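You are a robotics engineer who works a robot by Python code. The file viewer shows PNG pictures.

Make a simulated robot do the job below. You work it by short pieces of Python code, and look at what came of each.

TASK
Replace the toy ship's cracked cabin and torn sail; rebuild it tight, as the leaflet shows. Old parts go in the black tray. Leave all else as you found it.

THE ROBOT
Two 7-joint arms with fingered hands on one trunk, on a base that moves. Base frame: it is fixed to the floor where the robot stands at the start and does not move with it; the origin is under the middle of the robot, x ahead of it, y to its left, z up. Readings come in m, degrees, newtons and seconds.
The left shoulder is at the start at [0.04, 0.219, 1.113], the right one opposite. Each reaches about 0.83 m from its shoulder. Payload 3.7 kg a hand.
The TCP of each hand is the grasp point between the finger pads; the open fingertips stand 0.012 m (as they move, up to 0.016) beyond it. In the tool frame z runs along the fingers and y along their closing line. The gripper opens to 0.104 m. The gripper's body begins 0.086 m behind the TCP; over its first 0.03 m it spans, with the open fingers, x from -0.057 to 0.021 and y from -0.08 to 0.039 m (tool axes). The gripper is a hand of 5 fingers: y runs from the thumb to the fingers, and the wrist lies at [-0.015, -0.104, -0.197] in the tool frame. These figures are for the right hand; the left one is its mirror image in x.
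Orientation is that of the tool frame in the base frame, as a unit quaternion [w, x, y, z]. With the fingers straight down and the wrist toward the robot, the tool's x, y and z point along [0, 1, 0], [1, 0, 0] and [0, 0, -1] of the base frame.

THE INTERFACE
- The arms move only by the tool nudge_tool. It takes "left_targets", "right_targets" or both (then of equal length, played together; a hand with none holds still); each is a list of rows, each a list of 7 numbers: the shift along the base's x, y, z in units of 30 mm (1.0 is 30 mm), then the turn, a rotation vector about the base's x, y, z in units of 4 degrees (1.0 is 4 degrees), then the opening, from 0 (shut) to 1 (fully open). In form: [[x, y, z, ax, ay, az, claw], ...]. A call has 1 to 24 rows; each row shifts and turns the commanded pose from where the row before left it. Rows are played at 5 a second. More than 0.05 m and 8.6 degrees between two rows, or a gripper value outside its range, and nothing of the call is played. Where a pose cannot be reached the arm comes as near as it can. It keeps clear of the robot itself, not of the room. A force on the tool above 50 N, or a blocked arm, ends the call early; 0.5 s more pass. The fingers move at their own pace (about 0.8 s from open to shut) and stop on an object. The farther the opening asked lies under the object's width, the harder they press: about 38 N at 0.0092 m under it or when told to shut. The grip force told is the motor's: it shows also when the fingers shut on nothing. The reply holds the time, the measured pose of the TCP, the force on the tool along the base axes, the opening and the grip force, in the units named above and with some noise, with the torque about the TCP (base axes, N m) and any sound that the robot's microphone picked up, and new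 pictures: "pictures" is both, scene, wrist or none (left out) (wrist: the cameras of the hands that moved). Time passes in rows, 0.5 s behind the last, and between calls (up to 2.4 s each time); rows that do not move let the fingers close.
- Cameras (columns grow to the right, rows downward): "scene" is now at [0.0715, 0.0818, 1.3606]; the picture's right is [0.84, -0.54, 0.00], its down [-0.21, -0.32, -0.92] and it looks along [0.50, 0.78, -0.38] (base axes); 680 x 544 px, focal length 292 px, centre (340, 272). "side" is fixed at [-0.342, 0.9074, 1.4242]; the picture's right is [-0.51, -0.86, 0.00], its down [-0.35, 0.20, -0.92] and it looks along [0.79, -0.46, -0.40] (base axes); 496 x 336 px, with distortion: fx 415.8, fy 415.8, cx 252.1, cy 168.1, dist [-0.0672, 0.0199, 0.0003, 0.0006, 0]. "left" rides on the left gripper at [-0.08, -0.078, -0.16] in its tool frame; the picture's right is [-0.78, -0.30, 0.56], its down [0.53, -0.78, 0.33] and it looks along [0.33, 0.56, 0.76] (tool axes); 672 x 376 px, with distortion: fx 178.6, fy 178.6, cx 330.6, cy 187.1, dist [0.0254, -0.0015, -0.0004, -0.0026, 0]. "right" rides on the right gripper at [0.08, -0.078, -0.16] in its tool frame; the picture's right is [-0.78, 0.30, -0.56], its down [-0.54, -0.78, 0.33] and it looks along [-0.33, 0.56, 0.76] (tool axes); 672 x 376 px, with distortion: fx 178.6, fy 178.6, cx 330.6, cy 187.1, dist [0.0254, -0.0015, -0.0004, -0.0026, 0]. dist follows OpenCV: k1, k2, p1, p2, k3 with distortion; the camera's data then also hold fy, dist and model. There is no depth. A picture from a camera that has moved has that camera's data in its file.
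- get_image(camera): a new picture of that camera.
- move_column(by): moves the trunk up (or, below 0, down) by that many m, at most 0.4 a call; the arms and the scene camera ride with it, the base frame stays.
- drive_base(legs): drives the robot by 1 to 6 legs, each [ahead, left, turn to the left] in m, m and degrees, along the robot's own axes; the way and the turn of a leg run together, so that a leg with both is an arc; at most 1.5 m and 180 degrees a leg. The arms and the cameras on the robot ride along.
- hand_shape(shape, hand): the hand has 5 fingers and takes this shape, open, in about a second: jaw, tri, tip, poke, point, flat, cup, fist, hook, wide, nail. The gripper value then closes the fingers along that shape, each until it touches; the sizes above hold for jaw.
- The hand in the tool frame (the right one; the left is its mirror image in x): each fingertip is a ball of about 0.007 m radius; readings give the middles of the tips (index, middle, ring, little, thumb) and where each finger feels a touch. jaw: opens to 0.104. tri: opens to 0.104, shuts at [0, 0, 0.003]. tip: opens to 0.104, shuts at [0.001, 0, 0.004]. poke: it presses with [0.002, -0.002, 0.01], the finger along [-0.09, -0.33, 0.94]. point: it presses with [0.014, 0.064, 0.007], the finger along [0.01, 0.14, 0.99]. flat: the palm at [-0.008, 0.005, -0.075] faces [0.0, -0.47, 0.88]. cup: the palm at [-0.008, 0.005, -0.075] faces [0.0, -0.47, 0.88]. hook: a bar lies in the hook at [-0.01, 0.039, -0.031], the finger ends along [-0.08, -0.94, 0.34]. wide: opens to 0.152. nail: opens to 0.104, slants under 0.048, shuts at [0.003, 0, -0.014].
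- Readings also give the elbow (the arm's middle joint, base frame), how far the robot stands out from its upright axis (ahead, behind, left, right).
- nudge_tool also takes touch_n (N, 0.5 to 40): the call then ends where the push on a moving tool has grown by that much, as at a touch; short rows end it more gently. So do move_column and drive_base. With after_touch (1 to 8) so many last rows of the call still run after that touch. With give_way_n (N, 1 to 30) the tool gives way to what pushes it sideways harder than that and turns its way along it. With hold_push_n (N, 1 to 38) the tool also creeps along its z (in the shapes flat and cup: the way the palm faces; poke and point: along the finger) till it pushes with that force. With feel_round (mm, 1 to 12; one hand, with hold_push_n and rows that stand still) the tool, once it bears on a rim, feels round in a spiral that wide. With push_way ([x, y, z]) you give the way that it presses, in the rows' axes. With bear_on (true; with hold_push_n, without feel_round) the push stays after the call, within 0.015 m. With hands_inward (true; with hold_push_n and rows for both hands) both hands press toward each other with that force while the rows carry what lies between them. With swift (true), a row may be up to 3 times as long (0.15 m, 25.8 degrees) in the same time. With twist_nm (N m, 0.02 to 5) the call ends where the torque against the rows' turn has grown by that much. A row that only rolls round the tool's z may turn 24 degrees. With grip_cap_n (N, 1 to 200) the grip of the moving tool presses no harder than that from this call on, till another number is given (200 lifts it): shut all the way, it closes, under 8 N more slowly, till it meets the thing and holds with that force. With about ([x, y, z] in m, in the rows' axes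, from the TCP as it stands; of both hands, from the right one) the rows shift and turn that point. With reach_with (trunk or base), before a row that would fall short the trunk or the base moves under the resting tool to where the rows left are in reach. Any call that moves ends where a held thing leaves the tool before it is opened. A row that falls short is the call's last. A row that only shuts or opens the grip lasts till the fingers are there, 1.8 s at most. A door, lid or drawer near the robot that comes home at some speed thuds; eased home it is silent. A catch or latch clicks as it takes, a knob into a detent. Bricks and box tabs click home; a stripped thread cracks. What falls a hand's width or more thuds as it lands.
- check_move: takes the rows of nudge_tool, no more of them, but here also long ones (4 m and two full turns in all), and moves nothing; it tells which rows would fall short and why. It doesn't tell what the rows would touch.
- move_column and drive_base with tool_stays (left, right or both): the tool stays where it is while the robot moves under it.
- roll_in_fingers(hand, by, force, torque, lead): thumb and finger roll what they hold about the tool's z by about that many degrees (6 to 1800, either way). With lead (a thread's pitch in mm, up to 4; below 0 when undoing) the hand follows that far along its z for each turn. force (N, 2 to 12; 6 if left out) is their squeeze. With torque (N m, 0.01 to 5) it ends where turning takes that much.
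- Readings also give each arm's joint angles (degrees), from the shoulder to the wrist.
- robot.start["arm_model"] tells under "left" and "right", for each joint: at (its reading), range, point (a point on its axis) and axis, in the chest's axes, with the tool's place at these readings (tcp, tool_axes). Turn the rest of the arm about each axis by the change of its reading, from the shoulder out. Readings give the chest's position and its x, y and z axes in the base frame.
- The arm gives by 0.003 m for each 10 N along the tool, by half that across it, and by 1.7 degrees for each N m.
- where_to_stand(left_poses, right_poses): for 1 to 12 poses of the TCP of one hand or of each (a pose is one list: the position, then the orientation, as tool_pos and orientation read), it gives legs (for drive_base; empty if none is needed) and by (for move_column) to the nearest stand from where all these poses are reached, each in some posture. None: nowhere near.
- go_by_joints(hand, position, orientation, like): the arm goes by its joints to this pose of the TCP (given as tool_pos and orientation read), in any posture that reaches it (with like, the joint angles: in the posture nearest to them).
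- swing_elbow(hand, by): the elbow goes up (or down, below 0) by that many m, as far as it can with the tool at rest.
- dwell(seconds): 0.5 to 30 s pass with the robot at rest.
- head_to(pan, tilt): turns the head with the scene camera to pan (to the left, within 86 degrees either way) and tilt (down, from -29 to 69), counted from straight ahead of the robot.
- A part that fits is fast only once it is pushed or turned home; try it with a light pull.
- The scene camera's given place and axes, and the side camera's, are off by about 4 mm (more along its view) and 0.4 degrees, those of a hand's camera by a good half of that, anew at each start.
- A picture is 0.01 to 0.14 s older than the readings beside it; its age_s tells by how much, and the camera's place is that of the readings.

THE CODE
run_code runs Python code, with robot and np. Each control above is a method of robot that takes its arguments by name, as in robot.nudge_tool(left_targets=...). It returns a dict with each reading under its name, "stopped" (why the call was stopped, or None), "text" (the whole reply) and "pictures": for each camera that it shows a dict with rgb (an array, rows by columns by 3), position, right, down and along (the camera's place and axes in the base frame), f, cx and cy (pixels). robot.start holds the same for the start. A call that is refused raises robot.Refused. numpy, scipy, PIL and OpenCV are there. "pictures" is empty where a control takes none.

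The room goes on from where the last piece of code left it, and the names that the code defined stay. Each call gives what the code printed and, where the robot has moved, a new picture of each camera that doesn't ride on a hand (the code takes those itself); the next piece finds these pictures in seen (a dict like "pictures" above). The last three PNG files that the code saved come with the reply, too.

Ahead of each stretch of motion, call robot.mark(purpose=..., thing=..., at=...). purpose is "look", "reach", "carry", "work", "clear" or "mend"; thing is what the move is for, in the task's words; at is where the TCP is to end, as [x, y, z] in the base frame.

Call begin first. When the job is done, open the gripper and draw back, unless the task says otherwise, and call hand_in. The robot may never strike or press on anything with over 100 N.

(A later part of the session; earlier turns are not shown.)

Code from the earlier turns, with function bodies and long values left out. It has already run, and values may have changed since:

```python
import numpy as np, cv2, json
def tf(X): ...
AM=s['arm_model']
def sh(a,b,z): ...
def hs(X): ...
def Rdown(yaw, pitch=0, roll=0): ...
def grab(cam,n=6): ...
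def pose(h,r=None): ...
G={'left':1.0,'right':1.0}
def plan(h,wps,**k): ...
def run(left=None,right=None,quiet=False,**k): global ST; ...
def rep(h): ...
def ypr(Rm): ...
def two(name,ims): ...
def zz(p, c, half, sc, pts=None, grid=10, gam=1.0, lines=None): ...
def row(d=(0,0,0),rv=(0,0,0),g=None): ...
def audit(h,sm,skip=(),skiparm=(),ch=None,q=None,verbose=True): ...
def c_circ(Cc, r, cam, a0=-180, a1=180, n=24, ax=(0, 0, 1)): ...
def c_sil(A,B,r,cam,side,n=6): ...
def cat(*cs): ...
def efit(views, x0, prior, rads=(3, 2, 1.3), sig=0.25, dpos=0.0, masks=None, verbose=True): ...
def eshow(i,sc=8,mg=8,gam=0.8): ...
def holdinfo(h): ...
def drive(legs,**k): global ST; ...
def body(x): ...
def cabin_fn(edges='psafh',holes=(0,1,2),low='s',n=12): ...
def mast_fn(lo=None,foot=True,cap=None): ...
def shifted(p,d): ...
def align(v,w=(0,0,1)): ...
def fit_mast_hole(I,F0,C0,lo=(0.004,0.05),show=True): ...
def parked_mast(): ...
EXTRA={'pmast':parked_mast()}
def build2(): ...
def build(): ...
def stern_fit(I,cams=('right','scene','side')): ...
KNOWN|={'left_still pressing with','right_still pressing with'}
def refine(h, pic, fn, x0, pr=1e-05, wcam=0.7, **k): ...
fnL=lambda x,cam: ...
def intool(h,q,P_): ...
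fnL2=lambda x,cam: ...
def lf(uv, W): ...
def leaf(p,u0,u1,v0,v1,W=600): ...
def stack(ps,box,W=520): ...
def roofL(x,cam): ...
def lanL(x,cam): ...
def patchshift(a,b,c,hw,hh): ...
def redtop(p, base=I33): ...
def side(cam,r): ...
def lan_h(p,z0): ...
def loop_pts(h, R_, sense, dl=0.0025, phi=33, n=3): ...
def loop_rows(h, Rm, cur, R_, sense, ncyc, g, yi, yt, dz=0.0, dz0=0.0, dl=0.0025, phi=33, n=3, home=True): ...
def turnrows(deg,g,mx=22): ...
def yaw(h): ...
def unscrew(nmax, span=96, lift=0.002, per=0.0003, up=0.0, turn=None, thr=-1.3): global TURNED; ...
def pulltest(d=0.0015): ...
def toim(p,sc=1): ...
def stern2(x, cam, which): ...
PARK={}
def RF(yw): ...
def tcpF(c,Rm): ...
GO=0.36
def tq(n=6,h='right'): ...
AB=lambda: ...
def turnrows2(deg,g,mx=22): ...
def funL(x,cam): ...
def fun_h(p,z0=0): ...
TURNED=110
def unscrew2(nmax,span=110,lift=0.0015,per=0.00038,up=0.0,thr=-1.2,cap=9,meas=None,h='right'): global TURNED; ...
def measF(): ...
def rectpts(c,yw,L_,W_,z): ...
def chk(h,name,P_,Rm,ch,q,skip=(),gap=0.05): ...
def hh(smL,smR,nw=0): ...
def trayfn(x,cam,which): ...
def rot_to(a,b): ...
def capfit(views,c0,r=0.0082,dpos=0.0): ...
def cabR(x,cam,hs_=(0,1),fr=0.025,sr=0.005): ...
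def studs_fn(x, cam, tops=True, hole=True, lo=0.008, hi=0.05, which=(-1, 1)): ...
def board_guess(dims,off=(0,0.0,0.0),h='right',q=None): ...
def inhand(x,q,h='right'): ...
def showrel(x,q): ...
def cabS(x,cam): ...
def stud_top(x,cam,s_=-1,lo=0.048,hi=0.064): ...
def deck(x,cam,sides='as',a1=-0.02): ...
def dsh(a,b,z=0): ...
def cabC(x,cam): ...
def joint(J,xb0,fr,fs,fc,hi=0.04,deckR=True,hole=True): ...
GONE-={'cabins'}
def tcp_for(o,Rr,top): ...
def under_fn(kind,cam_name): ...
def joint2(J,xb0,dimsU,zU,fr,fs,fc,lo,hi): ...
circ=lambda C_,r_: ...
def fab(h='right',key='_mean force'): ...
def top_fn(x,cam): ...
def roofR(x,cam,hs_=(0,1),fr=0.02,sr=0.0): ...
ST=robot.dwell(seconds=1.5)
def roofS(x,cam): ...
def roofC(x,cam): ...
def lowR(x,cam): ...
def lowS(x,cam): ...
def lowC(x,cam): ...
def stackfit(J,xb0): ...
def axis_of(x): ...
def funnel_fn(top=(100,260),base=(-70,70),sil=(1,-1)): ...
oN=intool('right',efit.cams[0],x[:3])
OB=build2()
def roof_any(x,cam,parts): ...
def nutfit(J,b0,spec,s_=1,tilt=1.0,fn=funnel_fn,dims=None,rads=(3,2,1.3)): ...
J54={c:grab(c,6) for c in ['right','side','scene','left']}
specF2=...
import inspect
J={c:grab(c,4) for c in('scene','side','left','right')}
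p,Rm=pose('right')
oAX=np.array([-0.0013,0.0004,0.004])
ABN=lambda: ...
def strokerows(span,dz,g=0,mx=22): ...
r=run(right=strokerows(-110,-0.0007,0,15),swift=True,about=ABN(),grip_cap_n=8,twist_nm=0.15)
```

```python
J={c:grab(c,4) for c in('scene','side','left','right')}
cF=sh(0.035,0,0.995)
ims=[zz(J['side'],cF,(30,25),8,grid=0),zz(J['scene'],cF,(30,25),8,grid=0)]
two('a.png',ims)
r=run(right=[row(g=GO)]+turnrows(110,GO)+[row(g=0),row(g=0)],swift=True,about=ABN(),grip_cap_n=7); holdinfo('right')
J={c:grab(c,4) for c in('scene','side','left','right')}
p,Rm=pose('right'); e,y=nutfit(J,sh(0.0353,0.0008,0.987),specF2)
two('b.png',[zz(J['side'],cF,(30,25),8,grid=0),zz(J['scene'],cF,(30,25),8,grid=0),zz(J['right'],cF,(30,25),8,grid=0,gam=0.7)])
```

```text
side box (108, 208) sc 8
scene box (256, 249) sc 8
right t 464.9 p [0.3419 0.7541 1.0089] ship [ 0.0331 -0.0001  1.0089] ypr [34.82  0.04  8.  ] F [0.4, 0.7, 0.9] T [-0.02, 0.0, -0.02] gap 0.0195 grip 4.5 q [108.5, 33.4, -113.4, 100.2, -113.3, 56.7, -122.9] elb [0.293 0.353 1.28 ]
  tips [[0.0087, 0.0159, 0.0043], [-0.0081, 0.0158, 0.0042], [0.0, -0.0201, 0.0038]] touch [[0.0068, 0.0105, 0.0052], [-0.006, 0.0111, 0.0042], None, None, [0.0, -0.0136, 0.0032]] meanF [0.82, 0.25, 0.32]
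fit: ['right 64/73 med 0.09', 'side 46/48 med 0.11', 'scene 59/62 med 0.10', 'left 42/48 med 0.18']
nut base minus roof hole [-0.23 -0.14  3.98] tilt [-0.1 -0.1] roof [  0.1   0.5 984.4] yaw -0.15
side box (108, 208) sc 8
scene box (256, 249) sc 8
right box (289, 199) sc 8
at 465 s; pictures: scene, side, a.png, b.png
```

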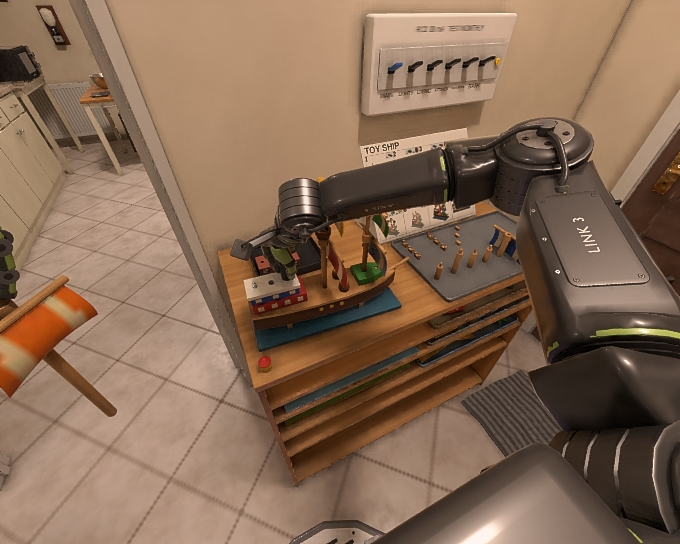

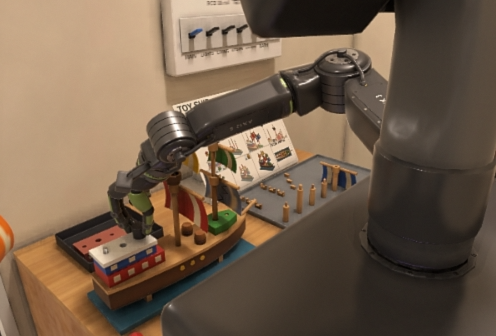

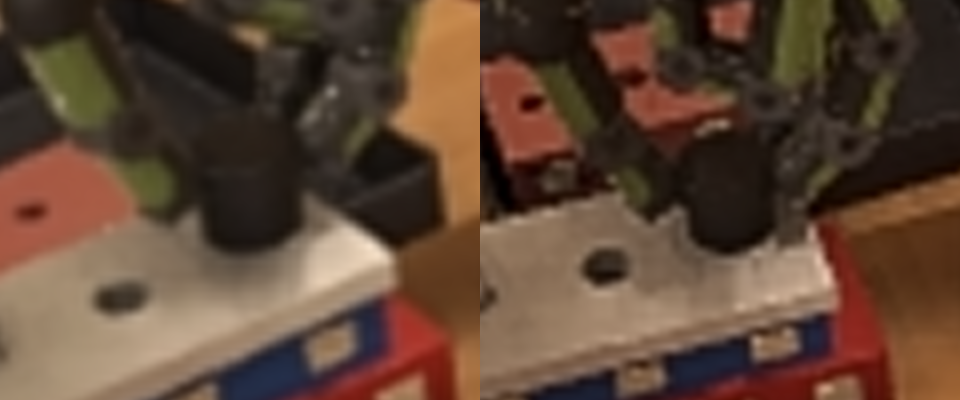

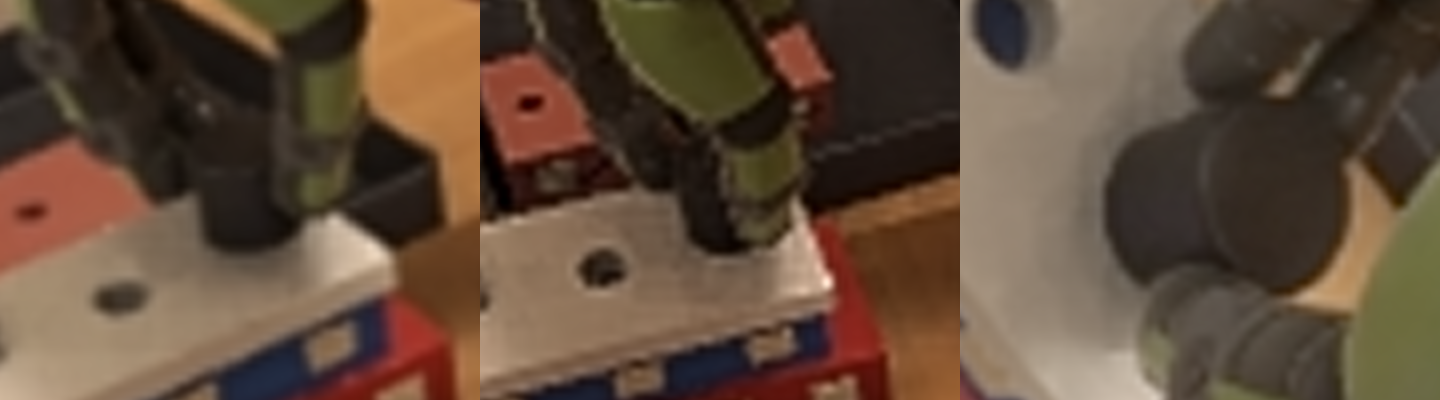

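```python
import io,contextlib
def gapF(z0,spec=None,s_=1,fn=None):
    global J
    J={c:grab(c,3) for c in('scene','side','left','right')}
    b=io.StringIO()
    with contextlib.redirect_stdout(b):
        e,y=nutfit(J,sh(0.0353*s_,0.0008,0.9844+z0),spec or specF2,s_=s_,fn=fn or funnel_fn)
    return e,y,b.getvalue()
def cyc(span,per,push=0.0003,cap=7):
    run(right=strokerows(-span,-per-push)+[row((0,0,push),g=GO)]+turnrows(span,GO)+[row(g=0),row(g=0)],quiet=True,swift=True,about=ABN(),grip_cap_n=cap)
    t=ST.get('right_touch')
    print('t',ST['clock'],'p',hs(ST['right_tool_pos']),'yaw %.1f'%yaw('right'),'F',ST['right_wrist_force'],'gap',ST['right_finger_gap'],'grip',ST['right_grip_force'],None if not t else (t[0],t[1],t[4]),'q',np.round(ST['right_joint angles']),ST['stopped'],{k:v for k,v in ST.items() if k not in KNOWN})
    return not ST['stopped'] and bool(t)
gp=0.004; GAPS=[4.56,3.98]
for k in range(3):
    ok=cyc(110,0.0004)
    e,y,txt=gapF(gp-0.0004); gp=e[2]; GAPS.append(round(gp*1000,2)); print(txt)
    if not ok: break
print(GAPS)
```

```text
t 470.4 p [ 0.0325 -0.0001  1.009 ] yaw 34.8 F [-0.3, 0.7, 0.3] gap 0.0183 grip 7.3 ([0.0055, 0.0099, 0.006], [-0.0071, 0.01, 0.0046], [-0.0009, -0.014, 0.0038]) q [ 109.   33. -114.  100. -113.   56. -123.] None {}
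fit: ['right 64/73 med 0.08', 'side 46/48 med 0.11', 'scene 57/62 med 0.10', 'left 42/48 med 0.20']
nut base minus roof hole [-0.33 -0.21  3.68] tilt [0.1 0. ] roof [  0.2   0.4 984.5] yaw -0.13

t 476.0 p [ 0.0334 -0.0003  1.0085] yaw 34.7 F [0.1, 0.7, -0.1] gap 0.0183 grip 5.8 ([0.0065, 0.0115, 0.0046], [-0.0067, 0.0107, 0.0037], [0.0002, -0.0134, 0.0028]) q [ 110.   33. -114.  100. -112.   56. -123.] None {}
fit: ['right 66/73 med 0.08', 'side 46/48 med 0.10', 'scene 58/62 med 0.10', 'left 43/48 med 0.18']
nut base minus roof hole [-0.19  0.09  2.98] tilt [0.1 0.1] roof [  0.    0.3 984.4] yaw -0.05

t 481.5 p [ 0.0324 -0.0006  1.0083] yaw 34.5 F [0.6, 0.3, 0.4] gap 0.0197 grip 7.3 ([0.0065, 0.0113, 0.0045], [-0.0056, 0.0106, 0.0045], [0.0001, -0.0141, 0.0032]) q [ 109.   33. -114.  100. -113.   57. -123.] None {}
fit: ['right 65/73 med 0.10', 'side 46/48 med 0.10', 'scene 57/62 med 0.10', 'left 42/48 med 0.20']
nut base minus roof hole [-0.25 -0.08  2.9 ] tilt [ 0.2 -0.2] roof [  0.7   0.5 984.3] yaw -0.02

[4.56, 3.98, np.float64(3.68), np.float64(2.98), np.float64(2.9)]
at 481 s; pictures: scene, side
```

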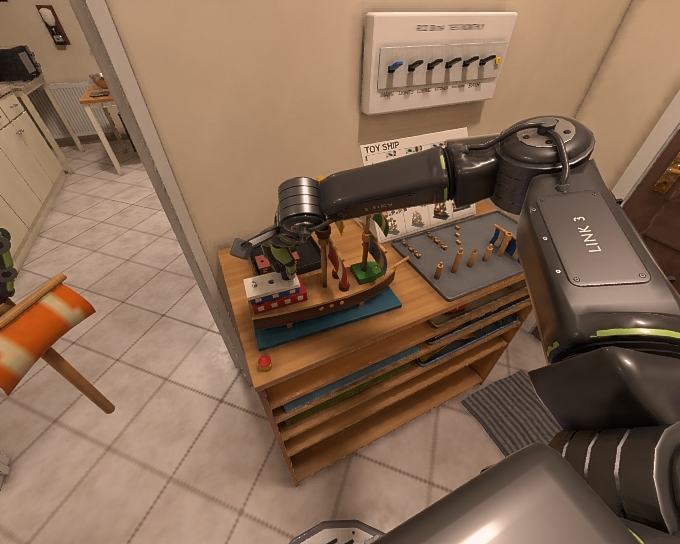

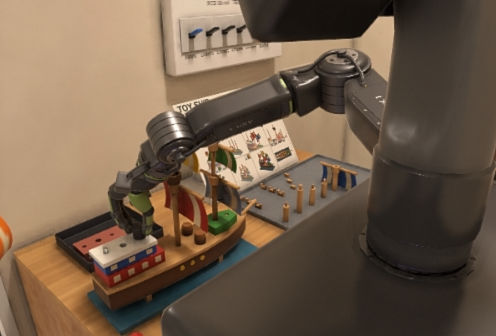

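```python
for k in range(4):
    ok=cyc(110,0.0004,push=0.0002)
    e,y,txt=gapF(gp-0.0004); gp=e[2]; GAPS.append(round(float(gp)*1000,2)); print(txt)
    if not ok or gp<0.0011: break
print(GAPS)
```

```text
t 487.3 p [ 0.032  -0.0008  1.008 ] yaw 34.7 F [-1.4, 0.5, 2.2] gap 0.0194 grip 6.2 ([0.0056, 0.0112, 0.0054], [-0.0066, 0.0108, 0.0039], [0.0, -0.014, 0.0038]) q [ 109.   33. -114.  100. -113.   56. -123.] None {}
fit: ['right 66/73 med 0.07', 'side 46/48 med 0.11', 'scene 58/62 med 0.11', 'left 42/48 med 0.17']
nut base minus roof hole [-0.23 -0.2   2.45] tilt [-0.1 -0.1] roof [  0.3   0.3 984.7] yaw -0.06

t 492.4 p [0.0325 0.0003 1.0059] yaw 35.1 F [0.0, 0.0, -0.1] gap 0.0213 grip 5.1 ([0.0054, 0.011, 0.0052], [-0.0073, 0.0094, 0.0042], [0.0002, -0.0145, 0.0027]) q [ 109.   33. -114.  100. -113.   56. -123.] None {}
fit: ['right 65/73 med 0.09', 'side 46/48 med 0.09', 'scene 57/62 med 0.11', 'left 43/48 med 0.14']
nut base minus roof hole [-0.27 -0.14  2.16] tilt [-0.3  0.1] roof [  0.5   0.5 984.3] yaw -0.04

t 497.5 p [0.0324 0.0003 1.0069] yaw 35.0 F [0.5, 0.2, 1.1] gap 0.0197 grip 4.7 ([0.006, 0.011, 0.0045], [-0.006, 0.0104, 0.0044], [-0.0011, -0.0153, 0.0037]) q [ 109.   33. -114.  100. -113.   56. -123.] None {}
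fit: ['right 66/73 med 0.10', 'side 46/48 med 0.10', 'scene 59/62 med 0.09', 'left 42/48 med 0.18']
nut base minus roof hole [-0.18  0.03  1.69] tilt [ 0.1 -0.1] roof [  0.5   0.5 984.3] yaw 0.00

t 503.3 p [0.0324 0.0003 1.0067] yaw 34.5 F [-1.0, 0.8, 0.2] gap 0.0183 grip 5.1 ([0.0073, 0.0095, 0.0057], [-0.0071, 0.0092, 0.0035], [-0.0005, -0.0137, 0.0041]) q [ 110.   33. -115.  100. -113.   56. -122.] None {}
fit: ['right 67/73 med 0.08', 'side 46/48 med 0.10', 'scene 57/62 med 0.11', 'left 42/48 med 0.17']
nut base minus roof hole [-0.18 -0.01  1.26] tilt [ 0.3 -0.1] roof [  0.2   0.4 984.5] yaw -0.04

[4.56, 3.98, np.float64(3.68), np.float64(2.98), np.float64(2.9), 2.45, 2.16, 1.69, 1.26]
at 503 s; pictures: scene, side
```

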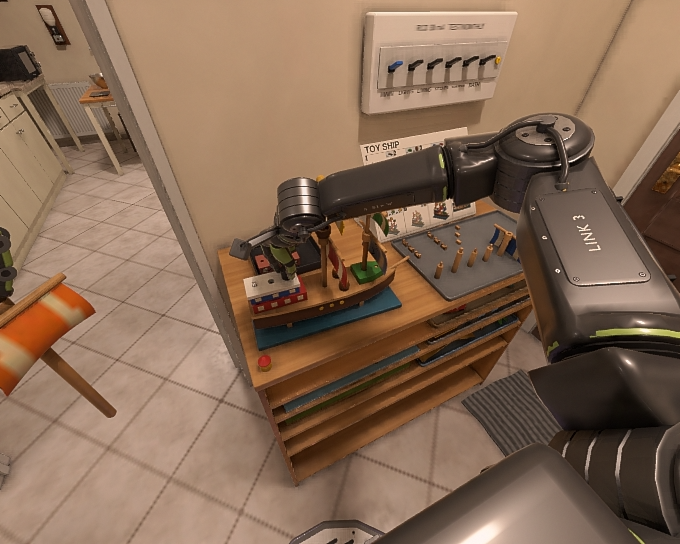

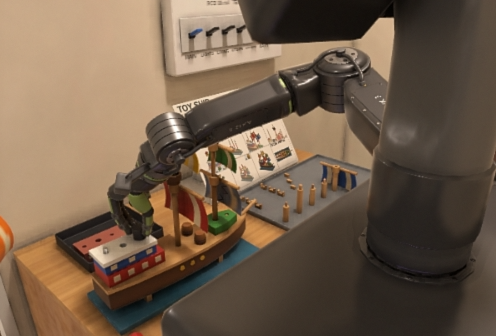

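```python
def gstroke(span,per,tw=0.10,cap=8,mx=8.4,ytop=35):
    y0=yaw('right'); sw=mx>8.6
    rs=strokerows(-span,-per,0,mx)
    if not sw:
        m=max(abs(r[5])*4 for r in rs)
        while m>8.55:
            mx-=0.3; rs=strokerows(-span,-per,0,mx); m=max(abs(r[5])*4 for r in rs)
    kw=dict(swift=True) if sw else {}
    r=run(right=rs,quiet=True,about=ABN(),grip_cap_n=cap,twist_nm=tw,**kw)
    t=ST.get('right_touch')
    print('t',ST['clock'],'turned %.1f'%(yaw('right')-y0),'p',hs(ST['right_tool_pos']),'F',ST['right_wrist_force'],'T',ST['right_ft_torque'],'grip',ST['right_grip_force'],None if not t else (t[0],t[1],t[4]),ST['stopped'],{k:v for k,v in ST.items() if k not in KNOWN})
    return r['stopped']
def back(span,cap=8):
    run(right=[row(g=GO)]+turnrows(span,GO)+[row(g=0),row(g=0)],quiet=True,swift=True,about=ABN(),grip_cap_n=cap)
for k in range(2):
    s=gstroke(110,0.0004,mx=14 if k==0 else 8.4)
    if s: break
    back(110)
    e,y,txt=gapF(gp-0.0004); gp=e[2]; GAPS.append(round(float(gp)*1000,2)); print(txt)
```

```text
t 505.5 turned -109.9 p [0.0348 0.0012 1.0061] F [-0.6, -2.7, 1.3] T [0.0, 0.01, 0.02] grip 7.5 ([0.0068, 0.0099, 0.0055], [-0.0067, 0.0113, 0.0044], [-0.0006, -0.0148, 0.0035]) None {}
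fit: ['right 66/73 med 0.06', 'side 46/48 med 0.10', 'scene 57/62 med 0.12', 'left 42/48 med 0.15']
nut base minus roof hole [-0.39 -0.33  1.41] tilt [-0.2 -0.1] roof [  0.6   0.9 984.1] yaw -0.13

t 512.9 turned -110.1 p [0.0354 0.0027 1.0052] F [-0.6, -2.3, 0.7] T [0.01, 0.02, 0.04] grip 8.1 ([0.0055, 0.0108, 0.0048], [-0.0066, 0.0133, 0.0047], [-0.0003, -0.0118, 0.0031]) None {}
fit: ['right 65/73 med 0.07', 'side 46/48 med 0.10', 'scene 58/62 med 0.11', 'left 43/48 med 0.16']
nut base minus roof hole [-0.4  -0.18  0.9 ] tilt [-0.1 -0.1] roof [  0.8   0.3 984.5] yaw -0.01
at 517 s; pictures: scene, side
```

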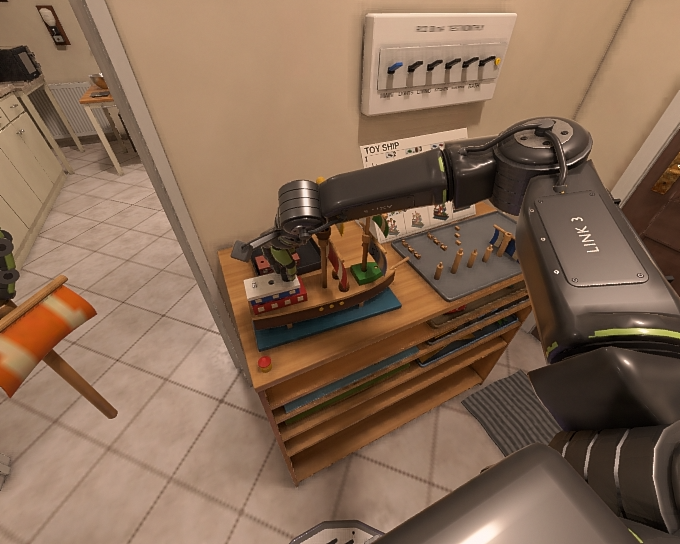

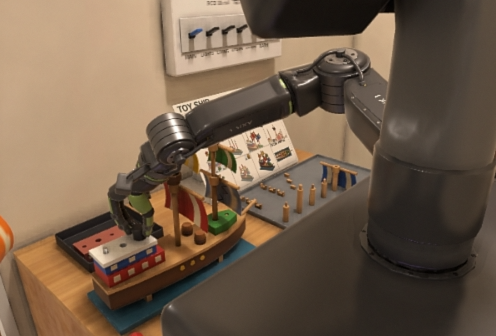

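```python
for k in range(2):
    s=gstroke(110,0.0004,cap=10)
    if s: break
    if ST['right_ft_torque'][2]>0.075: break
    back(110,10)
    e,y,txt=gapF(gp-0.0004); gp=e[2]; GAPS.append(round(float(gp)*1000,2)); print(txt)
    if gp<0.0002: break
```

```text
t 520.5 turned -109.9 p [0.0348 0.0021 1.0061] F [0.8, -2.0, -0.2] T [0.03, -0.01, 0.14] grip 10.2 ([0.0063, 0.0092, 0.0043], [-0.0086, 0.0103, 0.0045], [-0.0013, -0.0133, 0.0034]) stopped in row 15 (right hand): the torque grew by the amount asked; the commanded pose is now the measured one {'stopped in row 15 (right hand)': 'the torque grew by the amount asked; the commanded pose is now the measured one'}
at 520 s; pictures: scene, side
```

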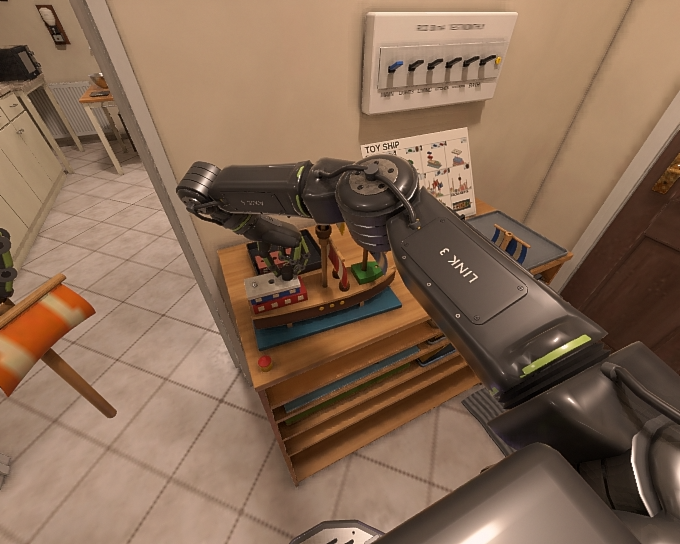

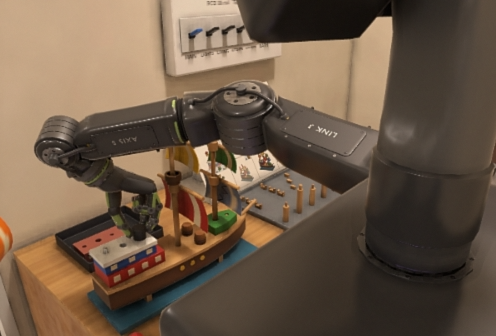

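```python
print(ST["right joints allow a turn about the tool's z of"], ST['right_joint angles'], AM['right']['range'])
y0=yaw('right')
r=run(right=[row(rv=(0,0,-2),g=0)]*4,about=ABN(),grip_cap_n=12,twist_nm=0.05); holdinfo('right'); print('turned',yaw('right')-y0)
J={c:grab(c,4) for c in('scene','side','left','right')}
two('a.png',[zz(J['side'],cF,(30,25),8,grid=0),zz(J['scene'],cF,(30,25),8,grid=0),zz(J['right'],cF,(30,25),8,grid=0,gam=0.7)])
```

```text
[10.0, -130.0] [99.9, 0.5, -112.2, 48.4, -89.3, 112.1, -48.9] [[-66.0, 170.0], [-23.0, 147.0], [-147.0, 147.0], [2.0, 144.0], [-164.0, 164.0], [-115.0, 115.0], [-172.0, 172.0]]
right t 521.7 p [0.3457 0.7523 1.0046] ship [0.0357 0.0032 1.0046] ypr [-83.1    0.12   7.59] F [3.3, -2.2, 0.7] T [0.0, 0.01, 0.1] gap 0.018 grip 11.9 q [98.5, -1.7, -111.7, 41.3, -87.6, 114.6, -45.6] elb [0.352 0.54  1.234]
  tips [[0.0086, 0.0119, 0.0034], [-0.0086, 0.0154, 0.0056], [0.0008, -0.019, 0.0029]] touch [[0.0055, 0.009, 0.0037], [-0.0083, 0.0119, 0.0045], None, None, [0.0003, -0.0135, 0.0024]] meanF None
turned -8.11
side box (108, 208) sc 8
scene box (256, 248) sc 8
right box (293, 200) sc 8
at 522 s; pictures: scene, side, a.png
```

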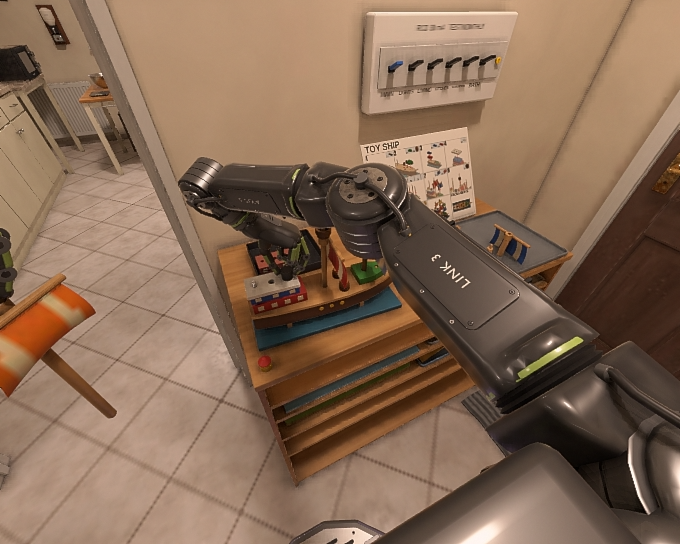

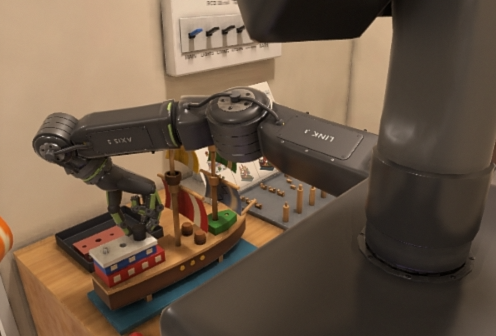

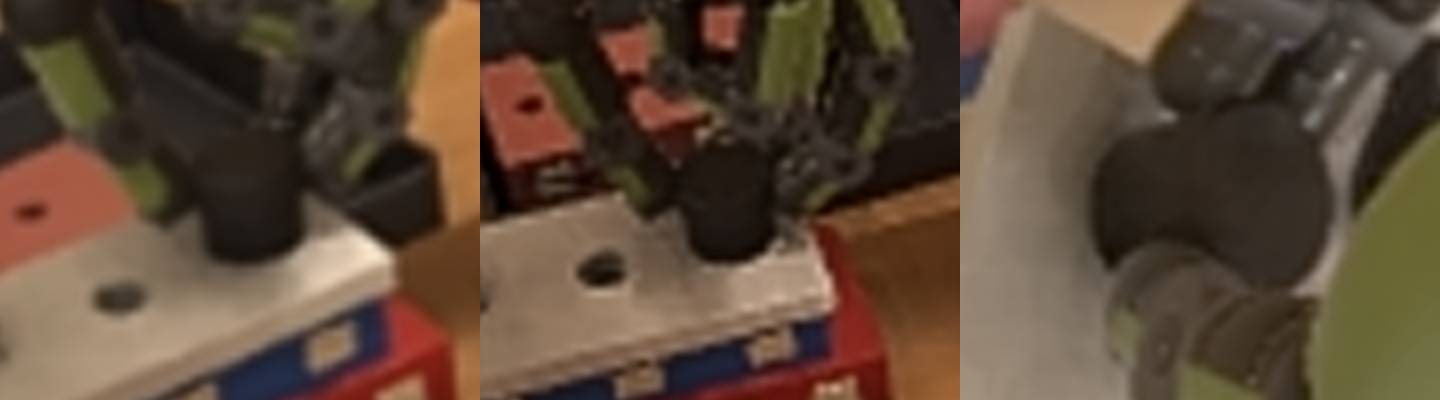

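```python
print('TURNED',TURNED)
p,Rm=pose('right'); 
Rt=RF(35); pt=sh(0.0327,0.0,1.0058)
# back to the stroke's start, re-centred on the funnel
y0=yaw('right'); rs=turnrows(35-y0,GO)
ax=p+Rm@oAX; want=pt+Rt@oAX; d=want-ax; print('recentre',np.round(d*1000,1))
tot=sum(r_[5] for r_ in rs)
for r_ in rs:
    f=r_[5]/tot; r_[0:3]=[float(x) for x in d*f/0.03]
run(right=[row(g=GO)]+rs+[row(g=0),row(g=0)],swift=True,about=ABN(),grip_cap_n=15); holdinfo('right')
e,y,txt=gapF(0.0005); print(txt)
```

```text
TURNED 1210
recentre [-0.7  1.5  1.2]
right t 525.4 p [0.34   0.7542 1.0072] ship [ 0.0325 -0.0019  1.0072] ypr [34.82  0.14  7.95] F [0.0, 1.0, 0.0] T [0.04, 0.02, 0.02] gap 0.0212 grip 10.3 q [108.7, 33.4, -113.6, 100.5, -113.7, 56.5, -122.5] elb [0.293 0.358 1.277]
  tips [[0.0091, 0.0139, 0.0044], [-0.009, 0.0148, 0.0039], [0.0001, -0.0189, 0.0019]] touch [[0.0064, 0.0097, 0.0048], [-0.0071, 0.0111, 0.0039], None, None, [0.0005, -0.0142, 0.0019]] meanF [0.35, 0.63, 0.63]
fit: ['right 63/73 med 0.10', 'side 45/48 med 0.11', 'scene 57/62 med 0.10', 'left 43/48 med 0.16']
nut base minus roof hole [-0.32 -0.23  0.69] tilt [-0. -0.] roof [  0.7   0.4 984.2] yaw -0.19
at 525 s; pictures: scene, side
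```

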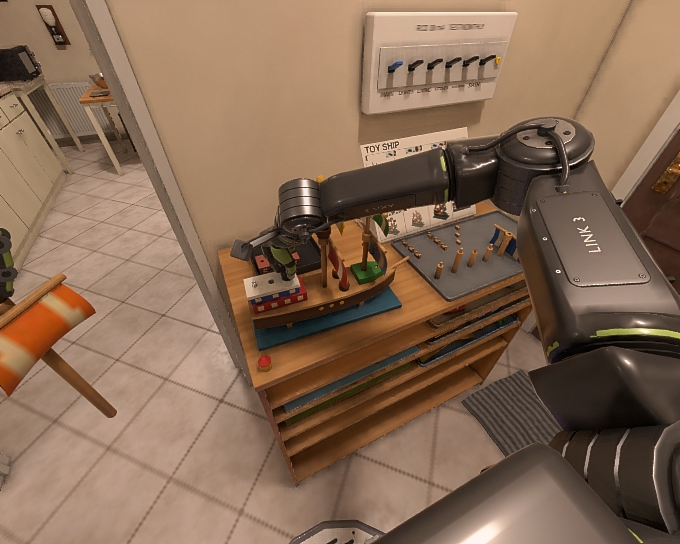

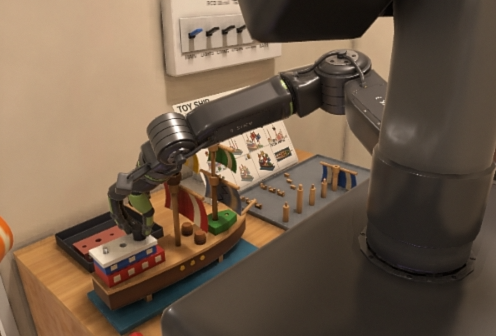

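```python
y0=yaw('right')
r=run(right=[row(g=0)]+[row(rv=(0,0,-3),g=0)]*10,about=ABN(),grip_cap_n=15,twist_nm=0.13); holdinfo('right'); print('turned',yaw('right')-y0)
```

```text
right t 529.0 p [0.3405 0.7558 1.0068] ship [ 0.0311 -0.001   1.0068] ypr [14.57 -0.18  7.83] F [-0.9, 2.5, 0.3] T [0.0, -0.02, 0.18] gap 0.0185 grip 15.0 q [109.0, 27.1, -114.1, 97.9, -114.3, 69.3, -102.0] elb [0.312 0.386 1.286]
  STOPPED: stopped in row 9 (right hand): the torque grew by the amount asked; the commanded pose is now the measured one
  extra {'stopped in row 9 (right hand)': 'the torque grew by the amount asked; the commanded pose is now the measured one'}
  tips [[0.0092, 0.0124, 0.0043], [-0.0099, 0.0147, 0.0043], [0.0003, -0.018, 0.0019]] touch [[0.0067, 0.0102, 0.0049], [-0.009, 0.0112, 0.0039], None, None, [0.0, -0.0131, 0.003]] meanF None
turned -20.25
at 529 s; pictures: scene, side
```

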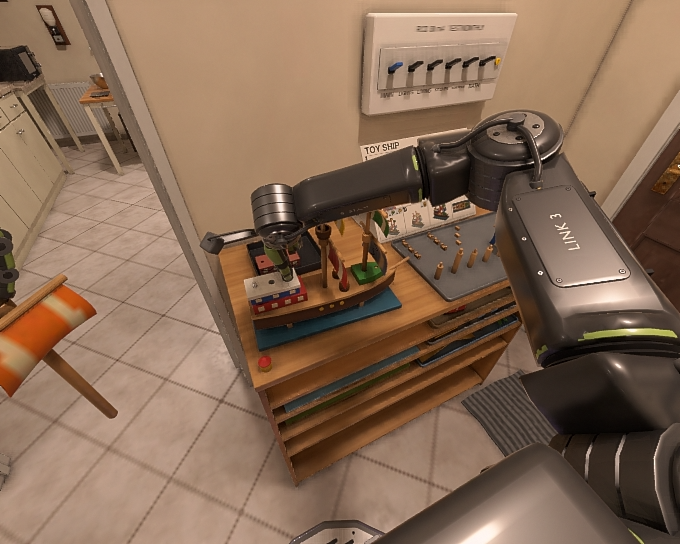

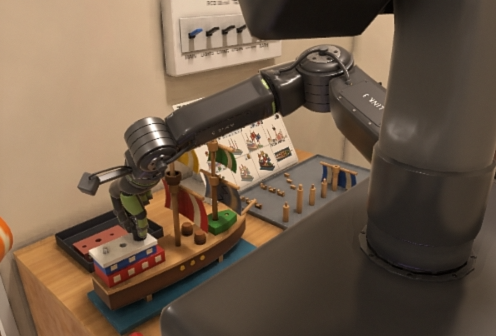

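```python
print(PARK); print(list(OB.keys())); print(EXTRA.keys(),GONE)
p,Rm=pose('right'); PL,RL=PARK['lantern'][0],PARK['lantern'][1]
print(tf(PL),hs(PL),ypr(RL))
G['right']=GO
wps=[(p+[0,0,0.028],Rm,GO,0.02),(sh(-0.005,-0.075,1.03),Rdown(20,0,4),0.4),(PL+[0,0,0.075],RL,0.42),(PL+[0,0,0.045],RL,0.42,0.02)]
sm,rows=plan('right',wps,blend=0.025)
print(audit('right',sm)); pl,Rl=pose('left'); print(hh([(pl,Rl,0.06)],sm))
G['right']=0.0
J={c:grab(c,4) for c in('scene','side','left','right')}
cL=np.array([PL[0],PL[1],0.865])
two('a.png',[zz(J['scene'],cL,(22,22),10,grid=0,pts=[[PL[0],PL[1],0.883]]),zz(J['left'],cL,(22,22),10,grid=0,pts=[[PL[0],PL[1],0.883]]),zz(J['right'],cL,(30,30),7.3,grid=0,pts=[[PL[0],PL[1],0.883]])])
```

```text
{'lantern': (array([0.2156, 0.8137, 0.8668]), array([[-0.4384,  0.8988,  0.    ],
       [ 0.8988,  0.4384,  0.    ],
       [ 0.    ,  0.    , -1.    ]])), 'funnel': (array([0.2229, 0.779 , 0.8705]), array([[-0.371 ,  0.9272,  0.0521],
       [ 0.9182,  0.3746, -0.129 ],
       [-0.1392,  0.    , -0.9903]])), 'roof': (array([0.3262, 0.4252, 0.8618]), array([[-0.4226,  0.9063,  0.    ],
       [ 0.9063,  0.4226,  0.    ],
       [ 0.    ,  0.    , -1.    ]])), 'blue': (array([0.3285, 0.4265, 0.8755]), array([[-0.4226,  0.9063,  0.    ],
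       [ 0.9063,  0.4226,  0.    ],
       [ 0.    ,  0.    , -1.    ]]))}
['main', 'foremast', 'forecap', 'green', 'bluesail', 'hull', 'cabins', 'dowels', 'pegs', 'newsail', 'leaflet', 'wall', 'blacktray', 'table', 'plate', 'plantern', 'oldcab']
dict_keys(['plantern', 'dowels', 'blacktray', 'oldcab', 'cabins']) {'funnel', 'mizzen', 'lantern'}
[0.4553 0.708  0.8668] [-0.0553 -0.1082  0.8668] [26. -0. -0.]
right 11 rows; hand (0.016, 'index', 'cabins', 0) arm (0.059, 'fore2', 'main', 0) ikerr 0.0000 q [  98   22 -117  114 -133   66  -80] margin [57 45 30 28 31 43 69] elbow [0.34 0.41 1.23]
True
0.114
scene box (241, 340) sc 10
left box (385, 151) sc 10
right box (117, 257) sc 7.3
at 529 s; pictures: a.png
```

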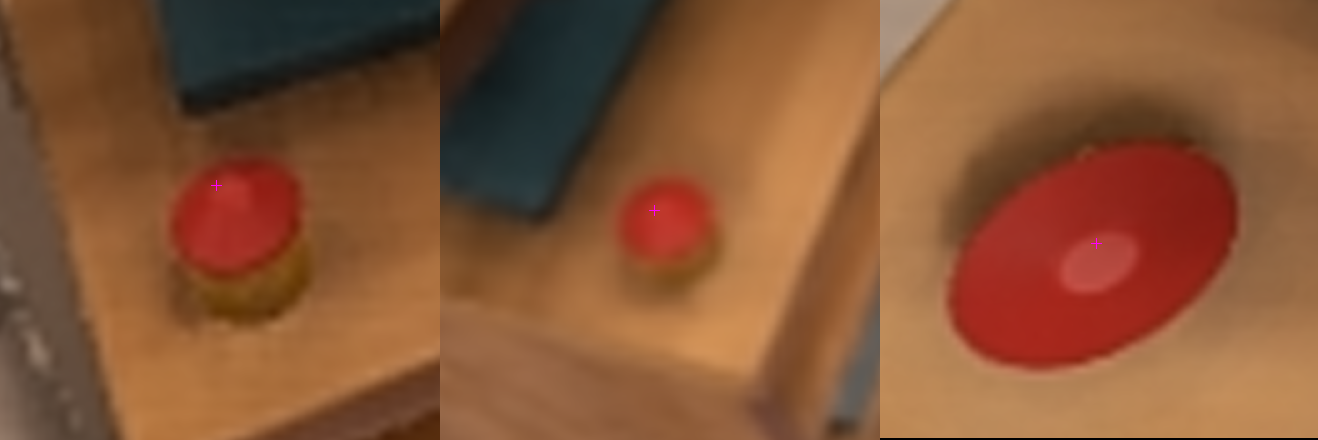

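```python
robot.mark(purpose='reach',thing='lantern',at=[float(x) for x in PL])
G['right']=GO
wps=[(p+[0,0,0.028],Rm,GO,0.02),(sh(-0.005,-0.075,1.03),Rdown(20,0,4),0.4),(PL+[0.001,-0.001,0.075],RL,0.42),(PL+[0.001,-0.001,0.04],RL,0.42,0.02)]
sm,rows=plan('right',wps,blend=0.025)
if audit('right',sm):
    run(right=[row(rv=(0,0,3),g=GO),row(rv=(0,0,-3),g=GO)][:0]+[row(g=GO)]+rows)
J={c:grab(c,4) for c in('scene','side','left','right')}
toim(J['right'],2).save('a.png')
two('b.png',[zz(J['scene'],cL,(22,22),10,grid=5),zz(J['left'],cL,(22,22),10,grid=5),zz(J['right'],cL,(30,30),7.3,grid=5)])
```

```text
right 12 rows; hand (0.015, 'index', 'cabins', 0) arm (0.058, 'fore2', 'main', 0) ikerr 0.0000 q [  98   22 -117  114 -134   66  -80] margin [57 45 30 28 30 43 69] elbow [0.34 0.41 1.23]
right t 532.6 p [0.2172 0.8127 0.9077] ship [-0.0539 -0.1069  0.9077] ypr [25.83 -0.06 -0.1 ] F [0.2, 0.3, 0.5] T [-0.03, -0.02, 0.0] gap 0.0436 grip 0.0 q [97.0, 22.2, -116.5, 113.8, -134.3, 66.0, -80.6] elb [0.333 0.407 1.228]
scene box (241, 341) sc 10
left box (385, 152) sc 10
right box (276, 197) sc 7.3
at 533 s; pictures: scene, side, a.png, b.png
```

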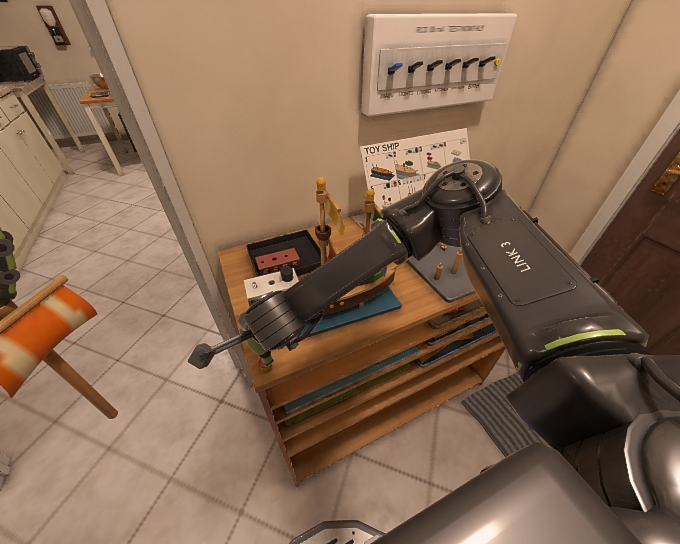

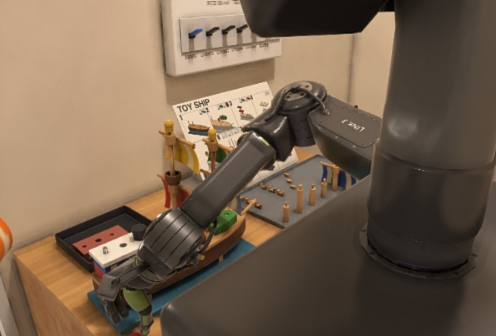

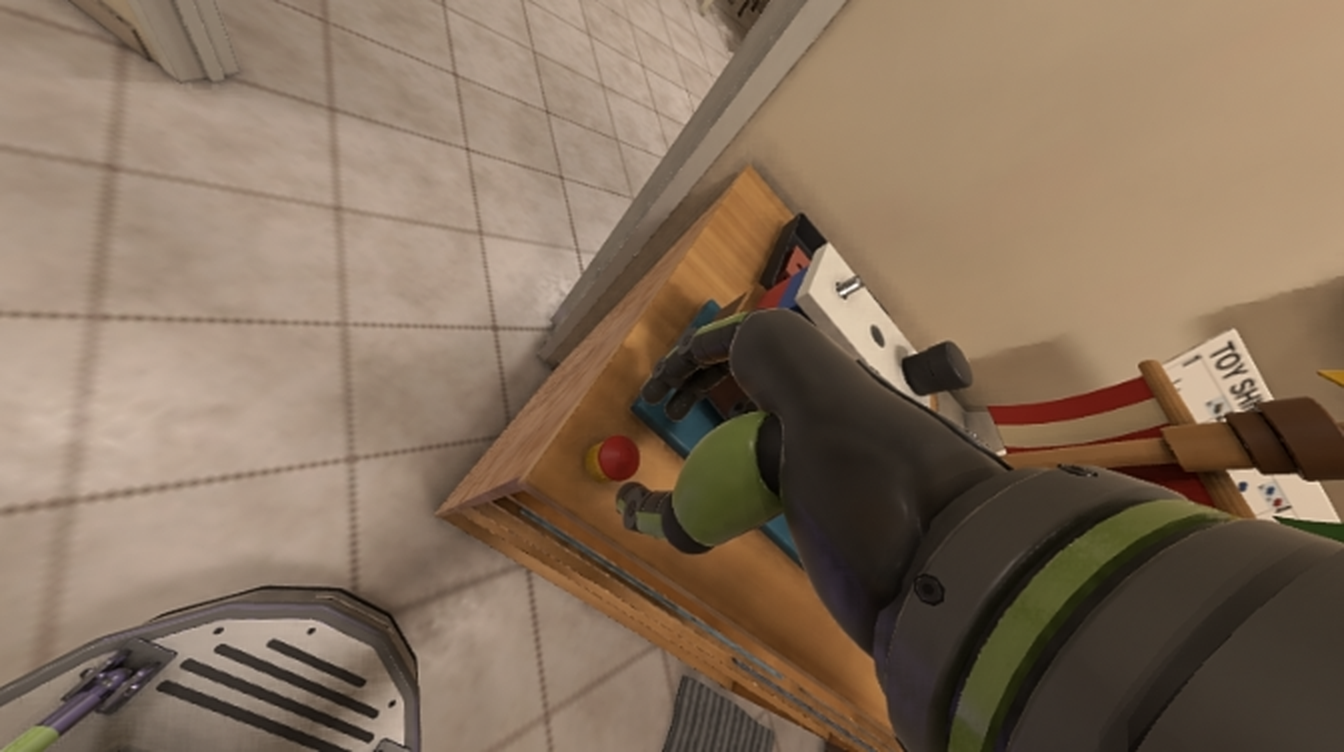

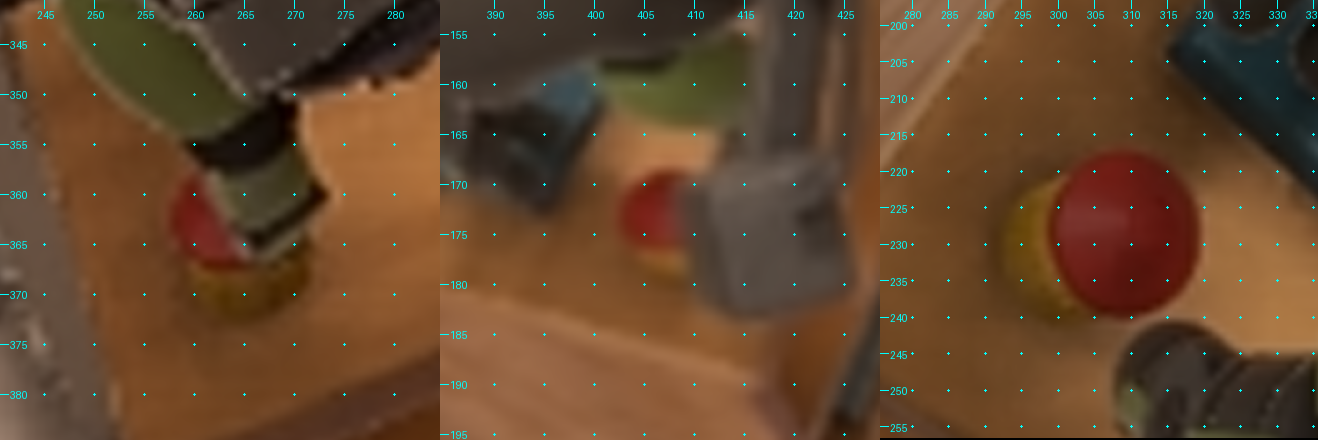

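```python
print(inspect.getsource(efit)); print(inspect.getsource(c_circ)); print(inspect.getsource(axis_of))
def lantern_fn(top=(-180,170),base=(-70,70),sil=()):
    def fn(x,cam):
        B=np.array(x[:3]); ax=axis_of(x); cs=[]
        if top: cs.append(c_circ(B+ax*LH,LR,cam,*top,20,ax))
        if base: cs.append(c_circ(B+ax*0.0003,0.0119,cam,*base,12,ax))
        for s_ in sil: cs+=[c_sil(B+ax*0.003,B+ax*0.014,0.012,cam,s_,4)]
        return cat(*cs)
    return fn
def lf(x,cam):
    B=np.array(x[:3]); return cat(c_circ(B+[0,0,0.0003],0.0119,cam,-70,70,14),c_circ(B+[0,0,x[3]],x[4],cam,-180,170,24))
x,sd=efit([(J['right'],lf)],[PL[0]+0.001,PL[1]-0.002,0.85,0.022,0.0135],[.004,.004,.0005,.002,.001],rads=(4,3,2,1.3))
print(x,sd); xL=x.copy()
eshow(J['right'],lf,x).save('a.png') if True else None
```

```text
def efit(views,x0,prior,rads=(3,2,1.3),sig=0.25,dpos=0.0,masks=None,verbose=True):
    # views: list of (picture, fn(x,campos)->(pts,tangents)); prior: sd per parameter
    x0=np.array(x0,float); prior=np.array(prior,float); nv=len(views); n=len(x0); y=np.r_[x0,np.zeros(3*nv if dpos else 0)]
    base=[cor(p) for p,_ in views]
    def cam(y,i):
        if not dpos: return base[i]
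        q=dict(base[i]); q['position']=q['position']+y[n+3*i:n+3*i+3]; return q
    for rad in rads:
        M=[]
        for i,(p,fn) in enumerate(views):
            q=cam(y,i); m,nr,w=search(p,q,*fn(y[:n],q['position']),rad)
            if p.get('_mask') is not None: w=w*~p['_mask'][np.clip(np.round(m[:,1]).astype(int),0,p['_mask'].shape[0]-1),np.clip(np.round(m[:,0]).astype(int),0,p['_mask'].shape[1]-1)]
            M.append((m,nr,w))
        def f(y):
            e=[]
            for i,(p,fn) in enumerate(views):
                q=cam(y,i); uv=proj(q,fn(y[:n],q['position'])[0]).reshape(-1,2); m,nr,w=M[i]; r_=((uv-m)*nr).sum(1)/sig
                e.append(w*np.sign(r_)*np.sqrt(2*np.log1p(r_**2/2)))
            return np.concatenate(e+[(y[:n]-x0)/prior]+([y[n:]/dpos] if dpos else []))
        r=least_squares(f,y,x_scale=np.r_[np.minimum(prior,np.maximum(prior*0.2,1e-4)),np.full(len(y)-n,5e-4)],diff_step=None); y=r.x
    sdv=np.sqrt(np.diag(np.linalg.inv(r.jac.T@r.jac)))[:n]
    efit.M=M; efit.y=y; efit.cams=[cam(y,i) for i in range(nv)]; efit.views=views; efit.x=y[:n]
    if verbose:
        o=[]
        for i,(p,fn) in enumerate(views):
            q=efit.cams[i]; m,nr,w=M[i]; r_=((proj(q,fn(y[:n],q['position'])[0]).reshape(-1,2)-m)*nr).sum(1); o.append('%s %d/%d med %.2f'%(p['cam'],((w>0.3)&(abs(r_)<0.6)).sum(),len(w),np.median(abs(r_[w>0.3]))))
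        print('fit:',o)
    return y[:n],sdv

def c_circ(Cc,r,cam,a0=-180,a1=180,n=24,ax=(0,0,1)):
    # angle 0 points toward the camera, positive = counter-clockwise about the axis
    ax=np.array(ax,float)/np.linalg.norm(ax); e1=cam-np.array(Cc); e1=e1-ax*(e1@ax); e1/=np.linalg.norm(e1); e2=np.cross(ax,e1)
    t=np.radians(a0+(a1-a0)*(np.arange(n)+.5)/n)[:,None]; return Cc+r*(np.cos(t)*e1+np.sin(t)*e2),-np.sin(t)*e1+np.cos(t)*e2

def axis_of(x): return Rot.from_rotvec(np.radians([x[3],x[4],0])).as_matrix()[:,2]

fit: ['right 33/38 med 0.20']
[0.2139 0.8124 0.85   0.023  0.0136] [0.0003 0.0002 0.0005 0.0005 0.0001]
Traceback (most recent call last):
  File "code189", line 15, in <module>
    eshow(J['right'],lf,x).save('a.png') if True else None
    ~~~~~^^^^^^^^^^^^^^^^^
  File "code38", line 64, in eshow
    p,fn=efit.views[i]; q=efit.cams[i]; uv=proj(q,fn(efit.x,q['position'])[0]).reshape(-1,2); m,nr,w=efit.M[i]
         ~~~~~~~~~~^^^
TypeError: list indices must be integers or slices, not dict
at 533 s; pictures: none, as the robot has not moved
```

```python
im=eshow(0); im.save('a.png')
print(hs(xL[:3]),hs(PL), xL[:3]-PL)
print(ST['right_fingertips'])
for c in('scene','left'):
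    pass
two('b.png',[zz(J[c],cL,(16,16),14,grid=0,lines=[c_circ(xL[:3]+[0,0,0.023],0.0136,J[c]['position'],n=40)[0],c_circ(xL[:3],0.012,J[c]['position'],-90,90,20)[0]]) for c in('scene','left')])
```

```text
[-0.0544 -0.1102  0.85  ] [-0.0553 -0.1082  0.8668] [-0.0017 -0.0013 -0.0168]
[[0.0092, 0.0285, 0.0042], [-0.0087, 0.0282, 0.0035], [-0.0251, -0.0073, -0.0545], [-0.0373, -0.0074, -0.0612], [0.0002, -0.0287, 0.0036]]
scene box (247, 347) sc 14
left box (391, 158) sc 14
at 533 s; pictures: a.png, b.png
```

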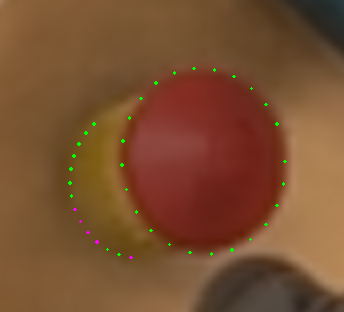

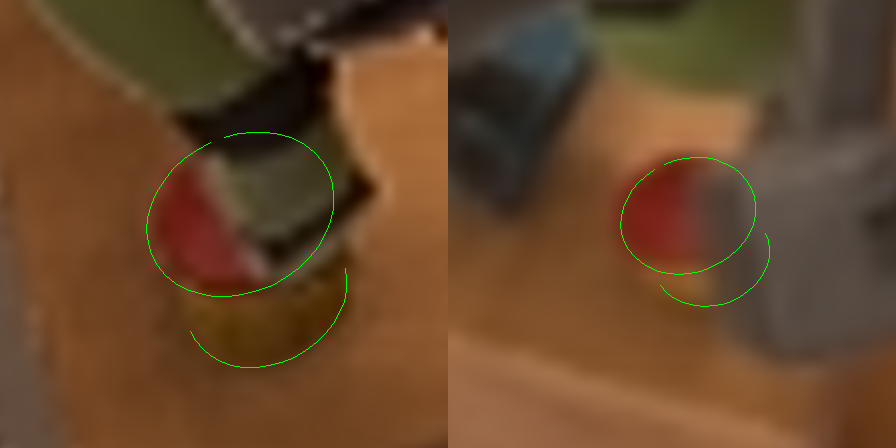

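```python
LH,LR=0.023,0.0136
PG=np.array([xL[0],xL[1],0.8672])
sm,rows=plan('right',[(PG+[0,0,0.022],RL,0.36,0.012),(PG,RL,0.36,0.008)],blend=0.006,ease=1.5)
audit('right',sm,skip=('plantern',))
r=run(right=rows,touch_n=3)
if not r['stopped']:
    run(right=[row(g=0),row(g=0),row(g=0)],grip_cap_n=9); holdinfo('right')
J={c:grab(c,4) for c in('scene','side','left','right')}
two('a.png',[zz(J['right'],cL,(40,30),8,grid=0)])
```

```text
right 6 rows; hand (0.004, 'middle', 'table', 5) arm (0.075, 'fore', 'main', 4) ikerr 0.0000 q [  92   20 -119  111 -140   65  -78] margin [73 43 28 31 24 49 92] elbow [0.34 0.42 1.2 ]
right t 534.7 p [0.2123 0.8116 0.868 ] ship [-0.054 -0.112  0.868] ypr [25.99 -0.06 -0.1 ] F [-1.6, 0.1, 1.5] T [0.03, -0.08, 0.06] gap 0.0375 grip 0.0 q [91.9, 21.0, -118.7, 111.5, -140.6, 65.1, -77.9] elb [0.335 0.415 1.2  ]
right t 536.4 p [0.214  0.8118 0.866 ] ship [-0.0538 -0.1103  0.866 ] ypr [25.83 -0.06 -0.1 ] F [-0.9, -0.1, -0.6] T [-0.06, 0.02, 0.0] gap 0.0171 grip 6.9 q [91.8, 21.0, -118.8, 111.3, -140.5, 65.0, -78.0] elb [0.338 0.416 1.201]
  tips [[0.0083, 0.0155, 0.0037], [-0.0092, 0.0141, 0.0042], [-0.0005, -0.0189, 0.0034]] touch [[0.0076, 0.0112, 0.0025], [-0.0063, 0.0103, 0.0035], None, None, [0.0009, -0.012, 0.0019]] meanF [-0.05, 0.04, 0.54]
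right box (284, 189) sc 8
at 536 s; pictures: scene, side, a.png
```

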